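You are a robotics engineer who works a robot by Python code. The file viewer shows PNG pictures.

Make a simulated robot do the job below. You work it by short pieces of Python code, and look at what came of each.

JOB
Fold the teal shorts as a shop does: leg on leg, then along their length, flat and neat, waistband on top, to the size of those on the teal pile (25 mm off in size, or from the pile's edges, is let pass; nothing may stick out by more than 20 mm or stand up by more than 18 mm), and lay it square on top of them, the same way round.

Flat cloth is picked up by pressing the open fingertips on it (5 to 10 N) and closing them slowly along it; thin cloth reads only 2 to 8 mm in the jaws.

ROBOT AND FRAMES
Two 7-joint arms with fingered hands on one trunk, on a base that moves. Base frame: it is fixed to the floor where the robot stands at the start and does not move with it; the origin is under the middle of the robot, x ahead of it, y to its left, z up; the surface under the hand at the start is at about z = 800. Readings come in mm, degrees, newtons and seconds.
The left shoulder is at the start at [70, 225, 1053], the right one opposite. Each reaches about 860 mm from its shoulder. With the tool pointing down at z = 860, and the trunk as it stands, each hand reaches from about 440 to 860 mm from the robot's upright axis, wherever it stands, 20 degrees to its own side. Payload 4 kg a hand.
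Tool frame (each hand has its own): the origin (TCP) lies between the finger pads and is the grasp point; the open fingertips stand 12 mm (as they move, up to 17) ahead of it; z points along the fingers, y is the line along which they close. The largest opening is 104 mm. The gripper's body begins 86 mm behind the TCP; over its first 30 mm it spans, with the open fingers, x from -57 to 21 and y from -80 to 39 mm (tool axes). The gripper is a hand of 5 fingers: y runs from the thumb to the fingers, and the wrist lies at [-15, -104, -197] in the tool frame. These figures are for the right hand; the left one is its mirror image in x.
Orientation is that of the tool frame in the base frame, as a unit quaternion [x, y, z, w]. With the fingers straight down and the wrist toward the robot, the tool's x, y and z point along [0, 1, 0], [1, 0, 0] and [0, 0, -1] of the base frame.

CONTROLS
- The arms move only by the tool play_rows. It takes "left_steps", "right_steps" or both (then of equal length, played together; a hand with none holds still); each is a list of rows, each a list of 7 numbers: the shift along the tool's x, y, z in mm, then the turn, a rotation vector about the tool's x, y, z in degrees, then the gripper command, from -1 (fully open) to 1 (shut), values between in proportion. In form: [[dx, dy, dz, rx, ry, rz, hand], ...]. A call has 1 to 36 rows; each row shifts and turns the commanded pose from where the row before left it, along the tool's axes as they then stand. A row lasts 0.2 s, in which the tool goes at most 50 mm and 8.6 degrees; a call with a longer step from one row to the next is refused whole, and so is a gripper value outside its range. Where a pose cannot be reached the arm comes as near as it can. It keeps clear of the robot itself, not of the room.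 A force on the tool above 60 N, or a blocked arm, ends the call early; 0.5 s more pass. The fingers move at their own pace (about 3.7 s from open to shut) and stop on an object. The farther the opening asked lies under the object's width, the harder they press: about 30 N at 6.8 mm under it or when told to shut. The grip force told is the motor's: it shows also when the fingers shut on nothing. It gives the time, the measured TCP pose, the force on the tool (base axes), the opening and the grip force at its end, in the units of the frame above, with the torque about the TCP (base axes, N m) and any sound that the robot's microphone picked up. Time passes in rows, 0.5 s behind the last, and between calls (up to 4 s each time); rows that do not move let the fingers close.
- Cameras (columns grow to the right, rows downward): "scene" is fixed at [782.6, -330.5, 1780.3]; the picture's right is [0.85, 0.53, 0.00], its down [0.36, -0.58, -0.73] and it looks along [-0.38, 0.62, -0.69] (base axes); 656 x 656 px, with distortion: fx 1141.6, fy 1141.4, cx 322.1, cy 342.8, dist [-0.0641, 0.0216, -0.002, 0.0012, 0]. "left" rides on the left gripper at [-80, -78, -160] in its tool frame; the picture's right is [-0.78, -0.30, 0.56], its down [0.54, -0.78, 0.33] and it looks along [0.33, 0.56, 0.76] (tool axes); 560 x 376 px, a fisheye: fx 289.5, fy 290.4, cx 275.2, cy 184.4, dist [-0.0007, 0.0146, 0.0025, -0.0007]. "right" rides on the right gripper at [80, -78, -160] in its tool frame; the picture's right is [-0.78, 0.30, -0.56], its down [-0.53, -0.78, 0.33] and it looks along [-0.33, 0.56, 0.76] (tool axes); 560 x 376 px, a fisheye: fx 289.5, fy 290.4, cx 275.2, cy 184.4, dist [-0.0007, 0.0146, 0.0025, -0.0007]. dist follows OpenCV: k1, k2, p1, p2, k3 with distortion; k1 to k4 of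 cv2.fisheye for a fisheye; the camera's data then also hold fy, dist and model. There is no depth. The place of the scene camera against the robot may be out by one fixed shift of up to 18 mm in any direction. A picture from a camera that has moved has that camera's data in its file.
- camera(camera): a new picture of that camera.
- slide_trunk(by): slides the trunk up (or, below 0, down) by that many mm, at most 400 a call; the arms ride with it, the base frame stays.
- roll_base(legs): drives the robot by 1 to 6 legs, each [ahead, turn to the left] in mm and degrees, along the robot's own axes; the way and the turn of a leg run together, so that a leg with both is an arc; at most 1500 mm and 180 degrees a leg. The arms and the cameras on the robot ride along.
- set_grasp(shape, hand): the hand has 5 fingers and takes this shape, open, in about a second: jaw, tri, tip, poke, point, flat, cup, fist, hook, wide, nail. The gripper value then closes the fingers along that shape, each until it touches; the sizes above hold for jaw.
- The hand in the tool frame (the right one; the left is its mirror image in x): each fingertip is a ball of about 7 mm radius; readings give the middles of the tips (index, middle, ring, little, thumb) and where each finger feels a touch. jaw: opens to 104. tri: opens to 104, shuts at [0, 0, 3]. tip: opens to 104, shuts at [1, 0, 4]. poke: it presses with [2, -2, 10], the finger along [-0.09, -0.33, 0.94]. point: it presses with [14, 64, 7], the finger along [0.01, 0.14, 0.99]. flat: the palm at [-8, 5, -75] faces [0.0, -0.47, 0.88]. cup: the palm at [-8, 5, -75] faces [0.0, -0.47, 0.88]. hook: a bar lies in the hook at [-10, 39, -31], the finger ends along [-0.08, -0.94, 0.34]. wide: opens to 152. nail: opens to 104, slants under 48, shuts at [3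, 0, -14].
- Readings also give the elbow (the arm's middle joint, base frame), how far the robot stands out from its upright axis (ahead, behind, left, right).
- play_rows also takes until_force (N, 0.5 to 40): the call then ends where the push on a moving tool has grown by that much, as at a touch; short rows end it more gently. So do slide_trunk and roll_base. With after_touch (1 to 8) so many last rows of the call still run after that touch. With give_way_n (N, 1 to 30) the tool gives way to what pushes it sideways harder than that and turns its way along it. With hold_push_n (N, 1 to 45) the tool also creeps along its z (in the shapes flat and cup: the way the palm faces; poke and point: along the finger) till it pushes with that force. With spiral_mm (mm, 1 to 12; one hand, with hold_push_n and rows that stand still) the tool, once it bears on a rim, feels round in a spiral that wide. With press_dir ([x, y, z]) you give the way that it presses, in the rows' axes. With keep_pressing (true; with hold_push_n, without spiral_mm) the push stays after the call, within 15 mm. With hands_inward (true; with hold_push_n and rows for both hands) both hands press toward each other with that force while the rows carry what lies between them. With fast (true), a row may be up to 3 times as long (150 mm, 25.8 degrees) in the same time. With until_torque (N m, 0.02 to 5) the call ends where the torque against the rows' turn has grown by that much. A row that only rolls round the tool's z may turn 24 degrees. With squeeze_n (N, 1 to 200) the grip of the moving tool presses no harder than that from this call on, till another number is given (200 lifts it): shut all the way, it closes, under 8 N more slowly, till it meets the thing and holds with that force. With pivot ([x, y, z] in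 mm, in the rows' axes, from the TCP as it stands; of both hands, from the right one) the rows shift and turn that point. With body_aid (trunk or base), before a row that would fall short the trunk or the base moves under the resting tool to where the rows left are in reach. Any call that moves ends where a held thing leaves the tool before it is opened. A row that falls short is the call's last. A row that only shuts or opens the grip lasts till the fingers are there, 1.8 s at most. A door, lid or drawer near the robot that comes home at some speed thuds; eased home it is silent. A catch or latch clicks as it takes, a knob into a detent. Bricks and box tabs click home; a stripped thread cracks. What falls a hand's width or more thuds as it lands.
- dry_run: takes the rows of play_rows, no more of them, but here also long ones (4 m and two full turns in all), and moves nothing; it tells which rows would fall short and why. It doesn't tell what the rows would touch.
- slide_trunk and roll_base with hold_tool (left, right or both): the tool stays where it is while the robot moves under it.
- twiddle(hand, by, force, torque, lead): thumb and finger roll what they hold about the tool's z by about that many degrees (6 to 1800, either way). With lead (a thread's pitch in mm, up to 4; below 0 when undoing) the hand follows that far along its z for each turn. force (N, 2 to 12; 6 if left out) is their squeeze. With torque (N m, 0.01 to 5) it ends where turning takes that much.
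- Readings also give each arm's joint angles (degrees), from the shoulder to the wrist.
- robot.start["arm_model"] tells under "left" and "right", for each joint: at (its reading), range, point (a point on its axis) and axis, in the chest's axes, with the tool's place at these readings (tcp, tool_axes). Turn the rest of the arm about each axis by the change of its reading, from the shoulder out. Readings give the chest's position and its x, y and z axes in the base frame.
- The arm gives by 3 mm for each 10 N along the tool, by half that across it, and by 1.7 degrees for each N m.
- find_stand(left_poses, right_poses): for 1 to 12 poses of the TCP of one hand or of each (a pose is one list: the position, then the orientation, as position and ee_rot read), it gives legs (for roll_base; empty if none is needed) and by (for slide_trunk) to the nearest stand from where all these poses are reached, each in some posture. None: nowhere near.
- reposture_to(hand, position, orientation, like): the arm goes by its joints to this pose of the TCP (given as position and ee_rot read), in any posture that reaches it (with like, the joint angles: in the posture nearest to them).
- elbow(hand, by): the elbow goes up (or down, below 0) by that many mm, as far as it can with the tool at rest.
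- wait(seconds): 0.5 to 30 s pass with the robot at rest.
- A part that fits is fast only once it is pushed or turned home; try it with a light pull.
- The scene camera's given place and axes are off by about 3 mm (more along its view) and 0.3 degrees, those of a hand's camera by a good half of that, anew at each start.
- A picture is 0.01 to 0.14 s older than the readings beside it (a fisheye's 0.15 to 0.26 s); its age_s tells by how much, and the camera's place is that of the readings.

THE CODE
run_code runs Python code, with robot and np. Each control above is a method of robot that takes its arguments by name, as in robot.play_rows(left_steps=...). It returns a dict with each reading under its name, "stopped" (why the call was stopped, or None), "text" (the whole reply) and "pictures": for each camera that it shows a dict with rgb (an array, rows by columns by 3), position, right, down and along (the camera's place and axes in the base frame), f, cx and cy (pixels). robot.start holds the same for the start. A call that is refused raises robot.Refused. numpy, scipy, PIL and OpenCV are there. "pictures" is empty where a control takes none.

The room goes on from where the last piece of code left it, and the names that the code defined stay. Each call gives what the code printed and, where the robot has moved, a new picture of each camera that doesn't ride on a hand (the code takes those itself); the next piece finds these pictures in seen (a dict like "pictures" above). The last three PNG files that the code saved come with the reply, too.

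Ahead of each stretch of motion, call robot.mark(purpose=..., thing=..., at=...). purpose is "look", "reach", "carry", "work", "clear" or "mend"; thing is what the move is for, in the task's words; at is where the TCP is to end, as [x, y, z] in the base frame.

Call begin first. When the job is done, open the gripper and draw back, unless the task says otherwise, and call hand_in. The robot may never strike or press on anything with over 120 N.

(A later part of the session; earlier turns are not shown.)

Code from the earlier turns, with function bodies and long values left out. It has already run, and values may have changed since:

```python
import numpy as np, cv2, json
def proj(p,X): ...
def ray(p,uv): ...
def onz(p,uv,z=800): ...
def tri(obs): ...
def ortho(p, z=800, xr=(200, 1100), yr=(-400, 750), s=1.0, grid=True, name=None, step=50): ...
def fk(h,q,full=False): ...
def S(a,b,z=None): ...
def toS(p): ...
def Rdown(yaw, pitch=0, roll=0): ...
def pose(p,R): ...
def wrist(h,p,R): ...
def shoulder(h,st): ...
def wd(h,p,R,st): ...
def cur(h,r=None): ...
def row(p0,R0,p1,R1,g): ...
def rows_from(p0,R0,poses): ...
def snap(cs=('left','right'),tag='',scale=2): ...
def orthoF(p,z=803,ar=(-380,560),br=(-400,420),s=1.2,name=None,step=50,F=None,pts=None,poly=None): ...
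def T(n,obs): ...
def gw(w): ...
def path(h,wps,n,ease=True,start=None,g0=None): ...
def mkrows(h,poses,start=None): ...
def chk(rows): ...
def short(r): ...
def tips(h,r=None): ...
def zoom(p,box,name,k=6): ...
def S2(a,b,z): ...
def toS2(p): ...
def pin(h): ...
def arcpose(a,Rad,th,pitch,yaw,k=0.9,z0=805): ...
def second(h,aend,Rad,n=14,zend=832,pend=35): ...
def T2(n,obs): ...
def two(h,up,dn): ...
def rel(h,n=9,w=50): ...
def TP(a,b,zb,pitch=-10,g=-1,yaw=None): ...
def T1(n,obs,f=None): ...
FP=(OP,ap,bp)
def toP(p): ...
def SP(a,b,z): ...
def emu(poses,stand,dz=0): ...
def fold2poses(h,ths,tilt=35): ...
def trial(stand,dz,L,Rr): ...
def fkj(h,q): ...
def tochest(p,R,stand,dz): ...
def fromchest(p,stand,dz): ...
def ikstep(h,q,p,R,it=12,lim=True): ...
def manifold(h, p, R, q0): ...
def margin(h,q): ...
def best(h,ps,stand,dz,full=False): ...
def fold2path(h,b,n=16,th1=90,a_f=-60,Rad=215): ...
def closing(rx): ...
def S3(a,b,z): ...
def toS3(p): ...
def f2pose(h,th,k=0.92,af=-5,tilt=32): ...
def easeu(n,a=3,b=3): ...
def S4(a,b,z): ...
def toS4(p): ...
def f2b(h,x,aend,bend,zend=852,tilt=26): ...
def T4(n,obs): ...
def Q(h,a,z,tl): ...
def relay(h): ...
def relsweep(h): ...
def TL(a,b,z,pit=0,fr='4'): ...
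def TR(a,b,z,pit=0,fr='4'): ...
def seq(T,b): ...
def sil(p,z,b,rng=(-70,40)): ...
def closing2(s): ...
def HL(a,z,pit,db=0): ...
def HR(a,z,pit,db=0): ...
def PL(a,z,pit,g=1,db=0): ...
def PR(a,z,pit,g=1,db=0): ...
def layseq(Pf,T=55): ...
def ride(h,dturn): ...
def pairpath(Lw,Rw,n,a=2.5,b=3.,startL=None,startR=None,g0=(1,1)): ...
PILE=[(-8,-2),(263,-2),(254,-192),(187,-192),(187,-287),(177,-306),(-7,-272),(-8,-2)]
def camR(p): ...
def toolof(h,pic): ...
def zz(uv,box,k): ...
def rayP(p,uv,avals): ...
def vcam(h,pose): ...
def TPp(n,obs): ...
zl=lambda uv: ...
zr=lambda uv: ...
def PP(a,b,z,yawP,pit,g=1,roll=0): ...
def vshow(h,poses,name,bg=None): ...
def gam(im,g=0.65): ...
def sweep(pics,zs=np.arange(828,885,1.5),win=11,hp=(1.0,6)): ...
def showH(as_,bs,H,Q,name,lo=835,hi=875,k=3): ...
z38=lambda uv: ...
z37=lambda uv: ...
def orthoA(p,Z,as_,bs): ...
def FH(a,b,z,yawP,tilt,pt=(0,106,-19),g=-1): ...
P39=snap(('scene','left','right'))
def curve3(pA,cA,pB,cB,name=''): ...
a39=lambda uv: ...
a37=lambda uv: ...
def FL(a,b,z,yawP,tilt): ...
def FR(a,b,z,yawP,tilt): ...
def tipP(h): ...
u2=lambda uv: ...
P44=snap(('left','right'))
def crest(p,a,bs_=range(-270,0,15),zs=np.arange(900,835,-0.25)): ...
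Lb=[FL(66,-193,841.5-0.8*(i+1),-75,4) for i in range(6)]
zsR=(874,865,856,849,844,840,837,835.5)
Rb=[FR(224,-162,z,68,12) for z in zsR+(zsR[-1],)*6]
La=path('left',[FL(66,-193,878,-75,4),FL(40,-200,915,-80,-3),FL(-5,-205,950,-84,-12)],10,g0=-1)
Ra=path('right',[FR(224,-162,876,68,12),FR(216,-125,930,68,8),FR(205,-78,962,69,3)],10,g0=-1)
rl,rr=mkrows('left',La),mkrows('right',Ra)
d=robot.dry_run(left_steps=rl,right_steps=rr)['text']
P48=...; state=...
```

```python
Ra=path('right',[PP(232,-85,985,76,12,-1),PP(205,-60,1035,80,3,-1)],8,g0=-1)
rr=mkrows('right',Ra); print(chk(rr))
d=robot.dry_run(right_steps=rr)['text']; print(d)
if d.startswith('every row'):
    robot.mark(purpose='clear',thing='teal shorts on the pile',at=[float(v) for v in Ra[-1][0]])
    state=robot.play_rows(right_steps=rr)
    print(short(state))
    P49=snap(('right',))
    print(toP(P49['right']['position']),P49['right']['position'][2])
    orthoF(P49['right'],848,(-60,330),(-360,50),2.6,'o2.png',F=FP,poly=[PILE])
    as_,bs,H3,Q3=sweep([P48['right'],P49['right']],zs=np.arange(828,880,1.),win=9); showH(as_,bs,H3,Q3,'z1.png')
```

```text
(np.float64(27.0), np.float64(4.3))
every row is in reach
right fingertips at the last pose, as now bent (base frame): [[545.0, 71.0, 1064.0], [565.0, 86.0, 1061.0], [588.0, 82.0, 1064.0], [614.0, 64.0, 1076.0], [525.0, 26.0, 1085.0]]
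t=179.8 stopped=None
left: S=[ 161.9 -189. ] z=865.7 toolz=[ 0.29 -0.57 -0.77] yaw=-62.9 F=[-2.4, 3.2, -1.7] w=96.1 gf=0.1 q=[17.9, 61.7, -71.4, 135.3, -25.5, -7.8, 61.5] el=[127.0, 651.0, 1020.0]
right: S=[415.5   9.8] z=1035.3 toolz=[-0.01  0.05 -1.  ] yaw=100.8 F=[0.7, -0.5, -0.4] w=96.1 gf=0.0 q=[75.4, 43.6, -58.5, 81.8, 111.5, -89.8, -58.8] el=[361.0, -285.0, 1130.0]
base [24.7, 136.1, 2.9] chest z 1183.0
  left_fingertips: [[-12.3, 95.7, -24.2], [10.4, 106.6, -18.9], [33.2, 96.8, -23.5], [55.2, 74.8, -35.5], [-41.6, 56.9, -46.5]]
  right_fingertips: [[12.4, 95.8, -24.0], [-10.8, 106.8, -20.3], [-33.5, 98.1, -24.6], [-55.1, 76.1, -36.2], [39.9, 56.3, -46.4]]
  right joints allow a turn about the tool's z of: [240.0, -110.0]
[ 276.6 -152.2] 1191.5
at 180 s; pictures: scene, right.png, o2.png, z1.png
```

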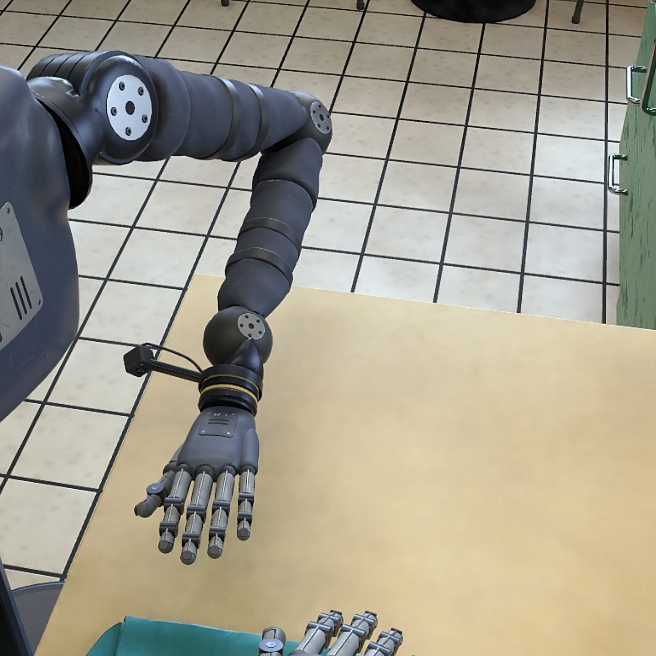

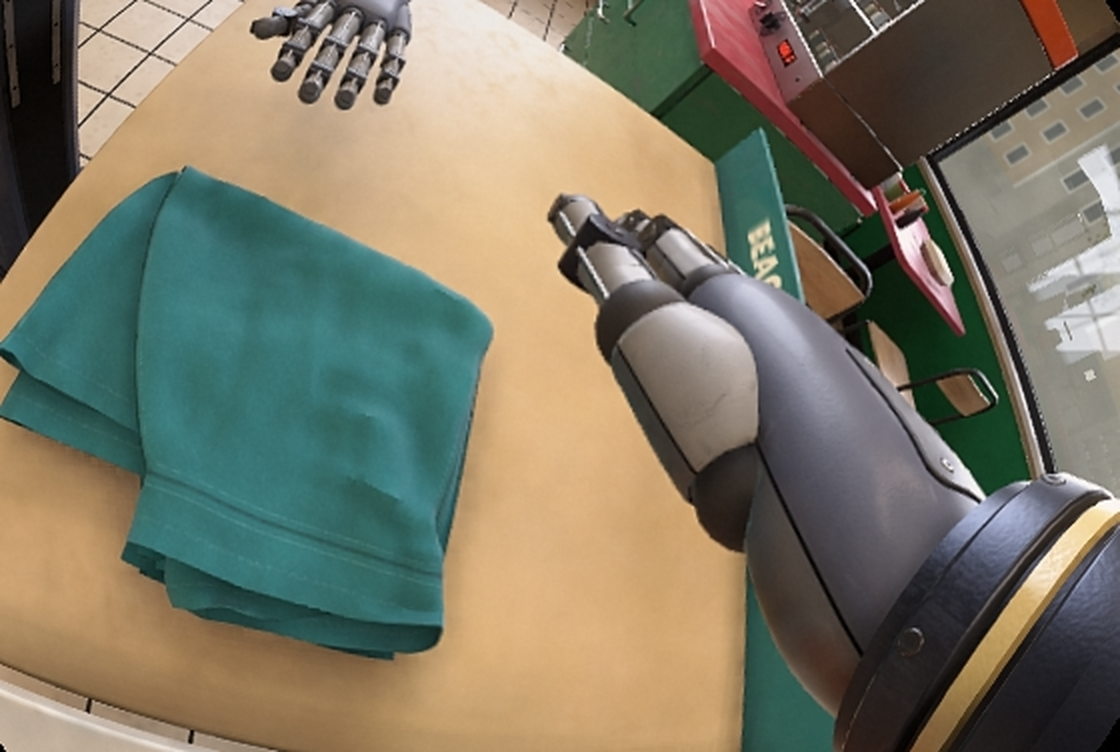

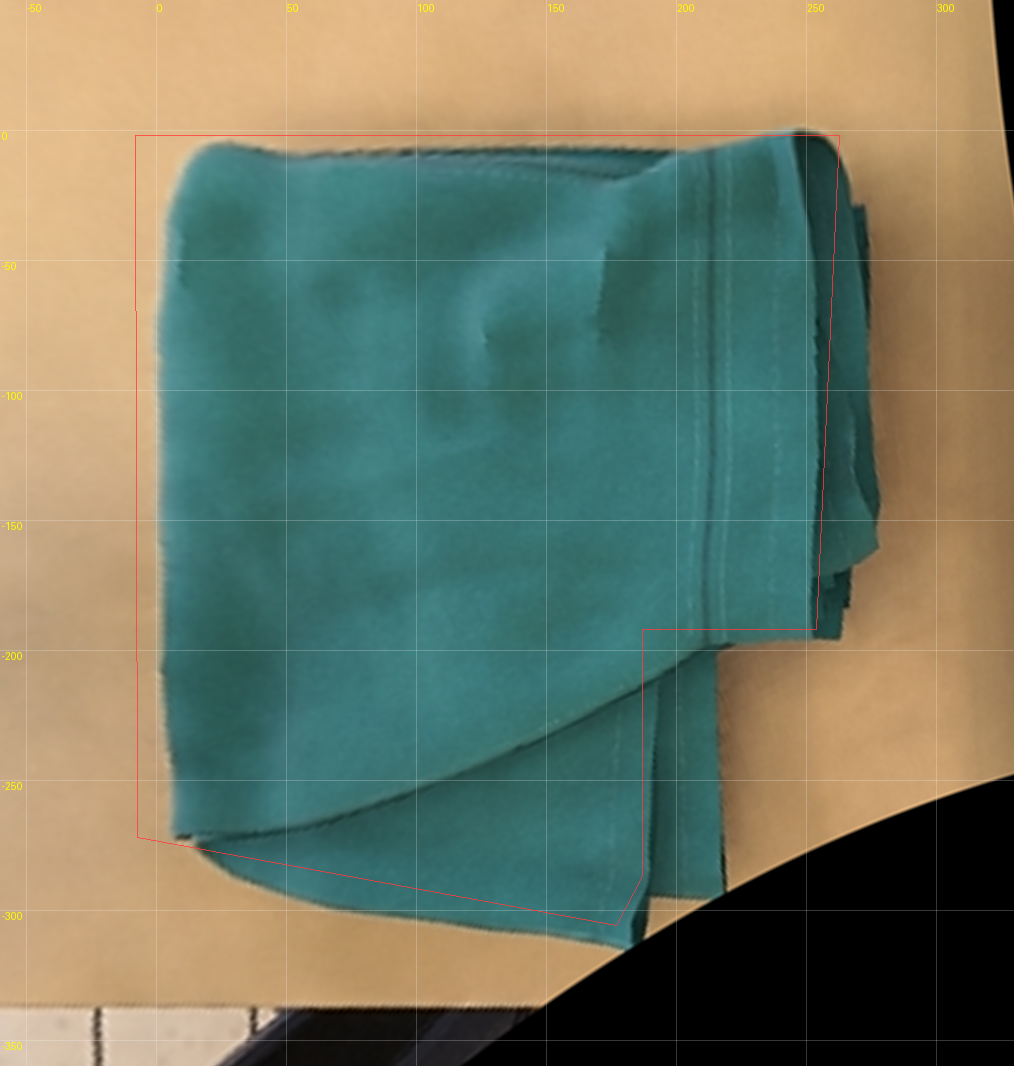

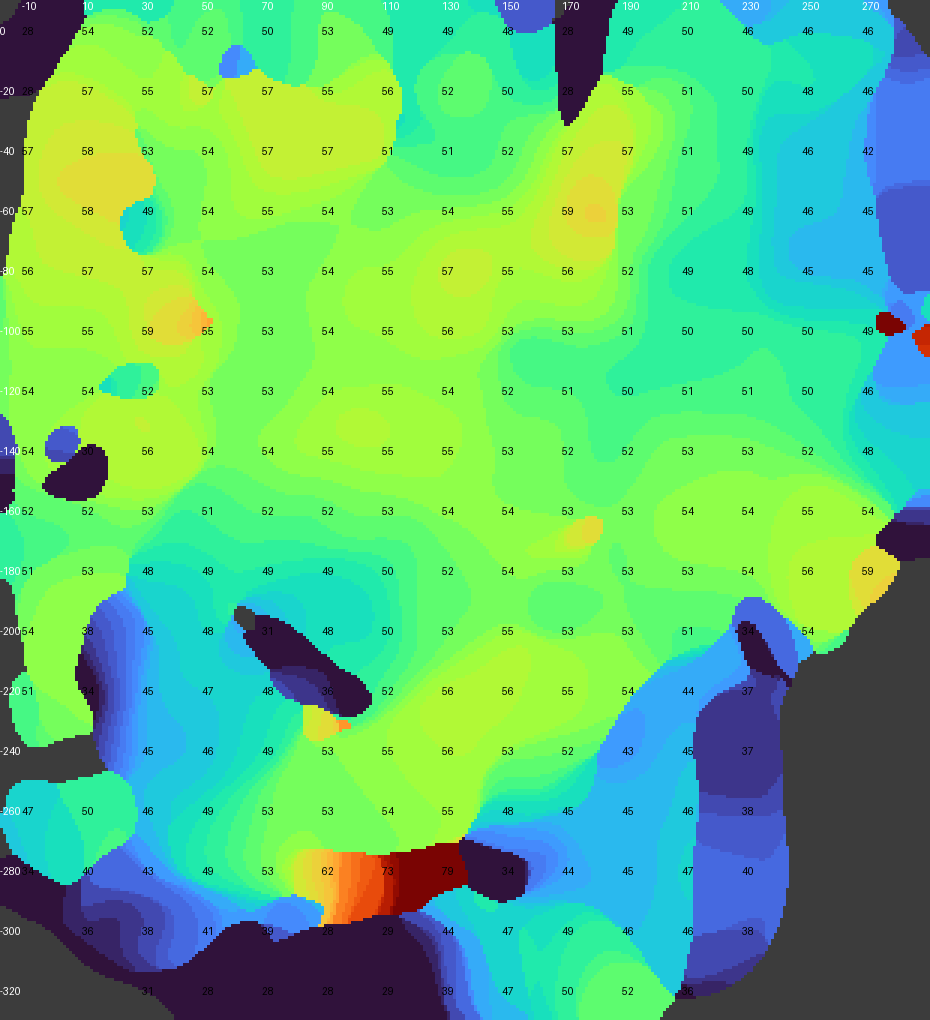

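```python
TPp('far waist corner',[(P48['right'],u2((629,499))),(P49['right'],u2((443,626)))])
TPp('near waist loop',[(P48['right'],u2((268,437))),(P49['right'],u2((127,542)))])
TPp('hem tip',[(P48['right'],u2((36,207))),(P48['left'],u2((742,211)))])
TPp('fold near corner',[(P48['right'],u2((217,95))),(P49['right'],u2((187,167))),(P48['left'],u2((741,379)))])
La=path('left',[PP(-72,-140,925,-72,33,-1),PP(-90,-35,975,-58,25,-1)],10,g0=-1)
rl=mkrows('left',La); print(chk(rl))
d=robot.dry_run(left_steps=rl)['text']; print(d)
if d.startswith('every row'):
    robot.mark(purpose='clear',thing='teal shorts on the pile',at=[float(v) for v in La[-1][0]])
    state=robot.play_rows(left_steps=rl)
    robot.set_grasp(shape='jaw',hand='left')
    state=robot.set_grasp(shape='jaw',hand='right')
    print(short(state))
    P50=snap(('scene','left','right'))
```

```text
far waist corner [244.5  -3.1] 853.0 [1.0, 1.0]
near waist loop [ 253.4 -195.3] 846.6 [0.2, 0.2]
hem tip [ 185.2 -313.3] 851.0 [0.8, 0.8]
fold near corner [  -5.6 -275. ] 835.5 [5.8, 3.0, 4.0]
(np.float64(27.0), np.float64(3.7))
every row is in reach
left fingertips at the last pose, as now bent (base frame): [[544.0, 211.0, 1038.0], [567.0, 223.0, 1037.0], [572.0, 247.0, 1038.0], [565.0, 279.0, 1039.0], [491.0, 215.0, 1042.0]]
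t=183.9 stopped=None
left: S=[117.6  -5. ] z=974.8 toolz=[ 0.34 -0.26 -0.9 ] yaw=-36.2 F=[-1.2, 1.0, -0.9] w=99.6 gf=0.0 q=[66.8, 64.4, -81.1, 134.8, 29.2, -39.1, 53.7] el=[216.0, 663.0, 1123.0]
right: S=[415.8   9.6] z=1035.2 toolz=[-0.01  0.05 -1.  ] yaw=100.8 F=[1.1, -0.8, -0.1] w=99.9 gf=0.1 q=[75.3, 43.7, -58.4, 81.8, 111.6, -89.7, -58.9] el=[361.0, -286.0, 1130.0]
base [24.7, 136.1, 2.9] chest z 1183.2
  left_fingertips: [[-5.8, 59.1, 3.4], [11.3, 59.2, 4.2], [26.8, 59.9, 0.0], [42.6, 57.0, -19.4], [-0.7, -59.4, 1.9]]
  right_fingertips: [[5.9, 60.6, 1.8], [-11.7, 62.4, 3.5], [-28.8, 66.0, -1.8], [-44.4, 61.3, -22.1], [11.0, -52.0, 3.6]]
at 184 s; pictures: scene, scene.png, left.png, right.png
```

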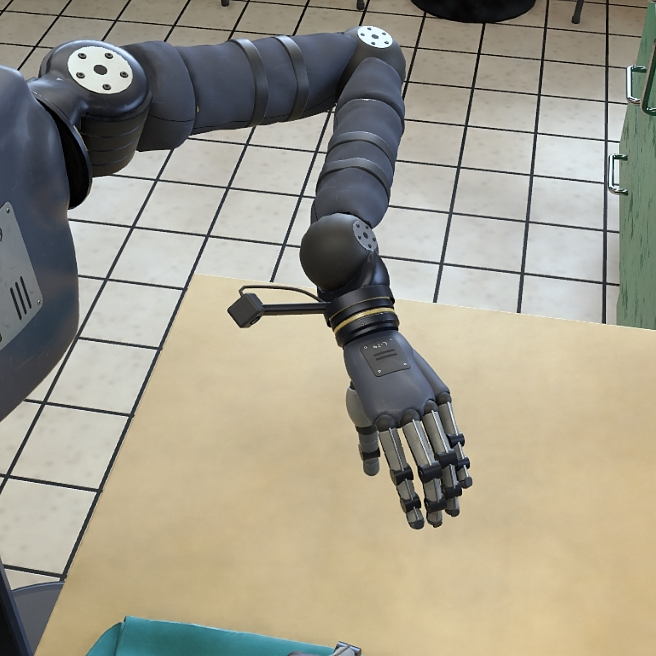

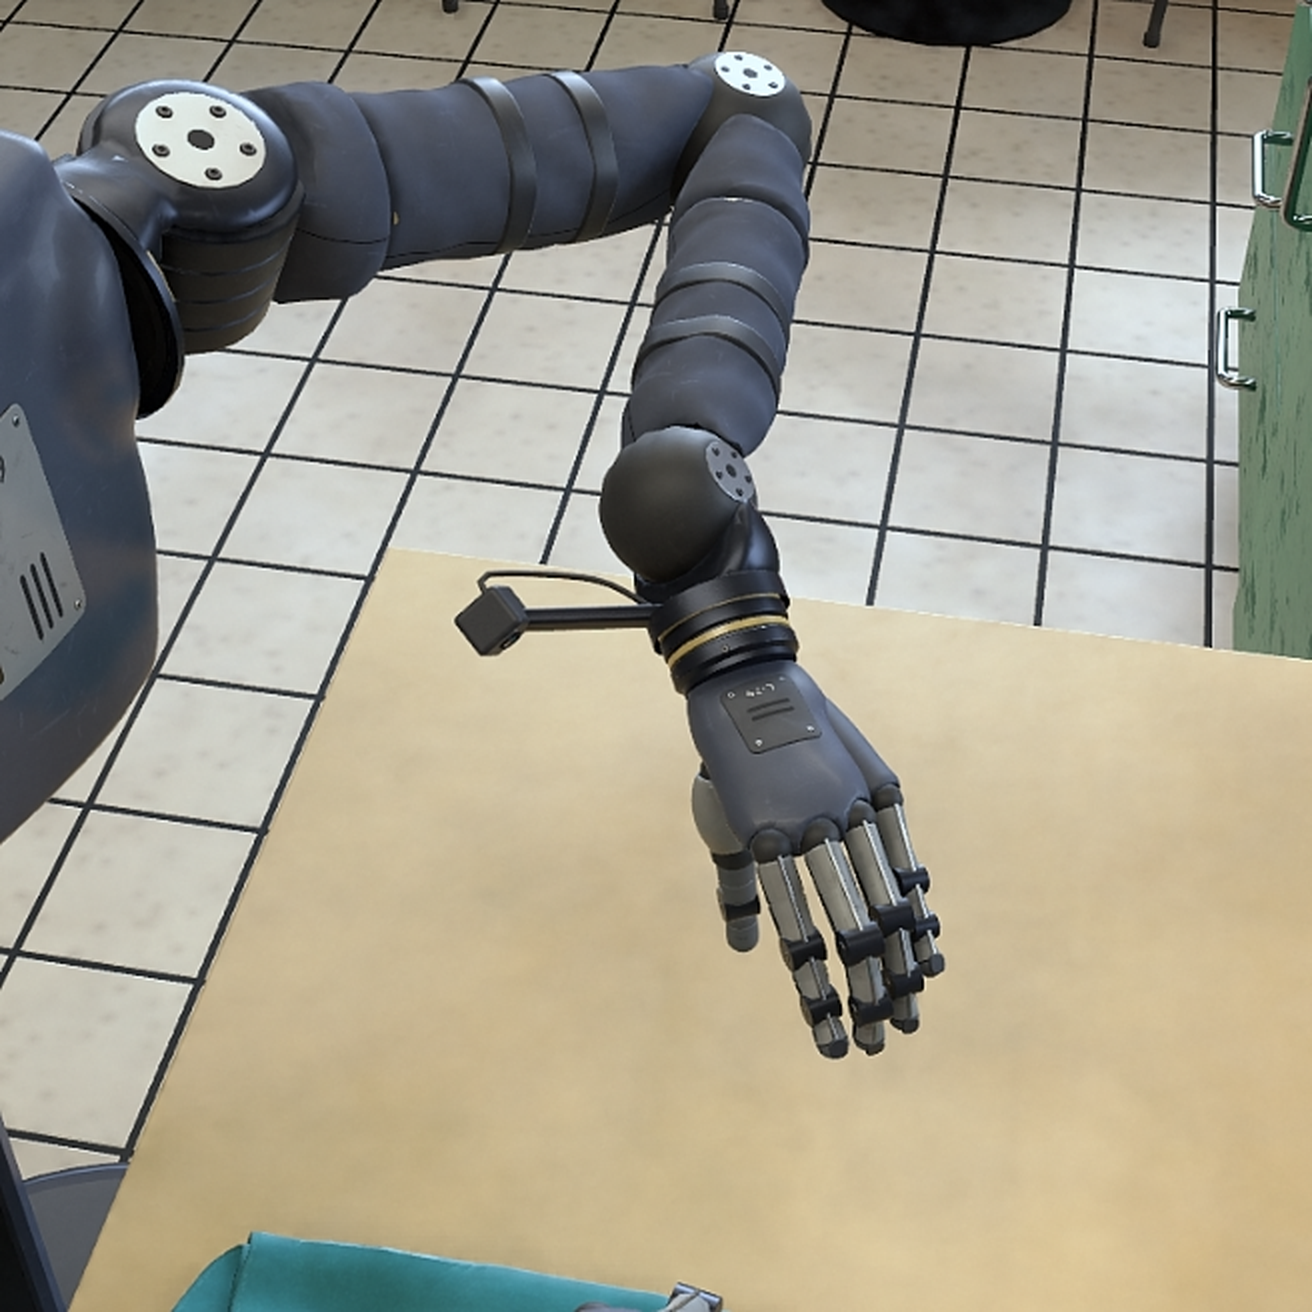

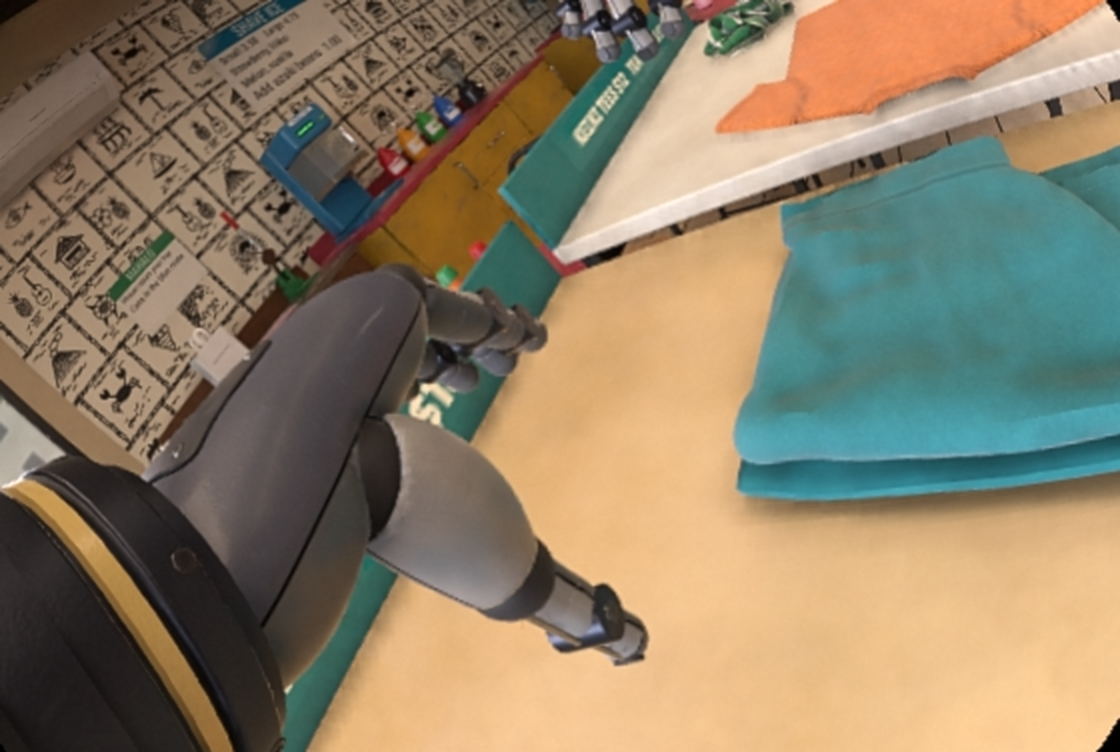

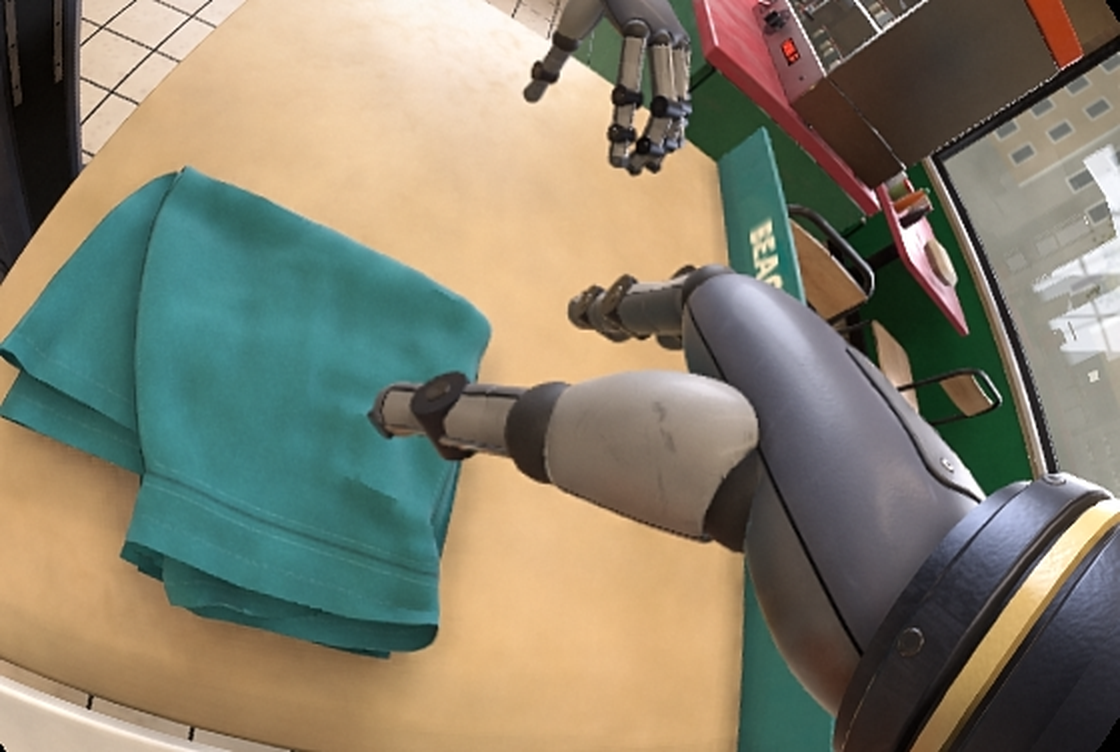

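Request:
hand_in()

```text
Handed in.
```

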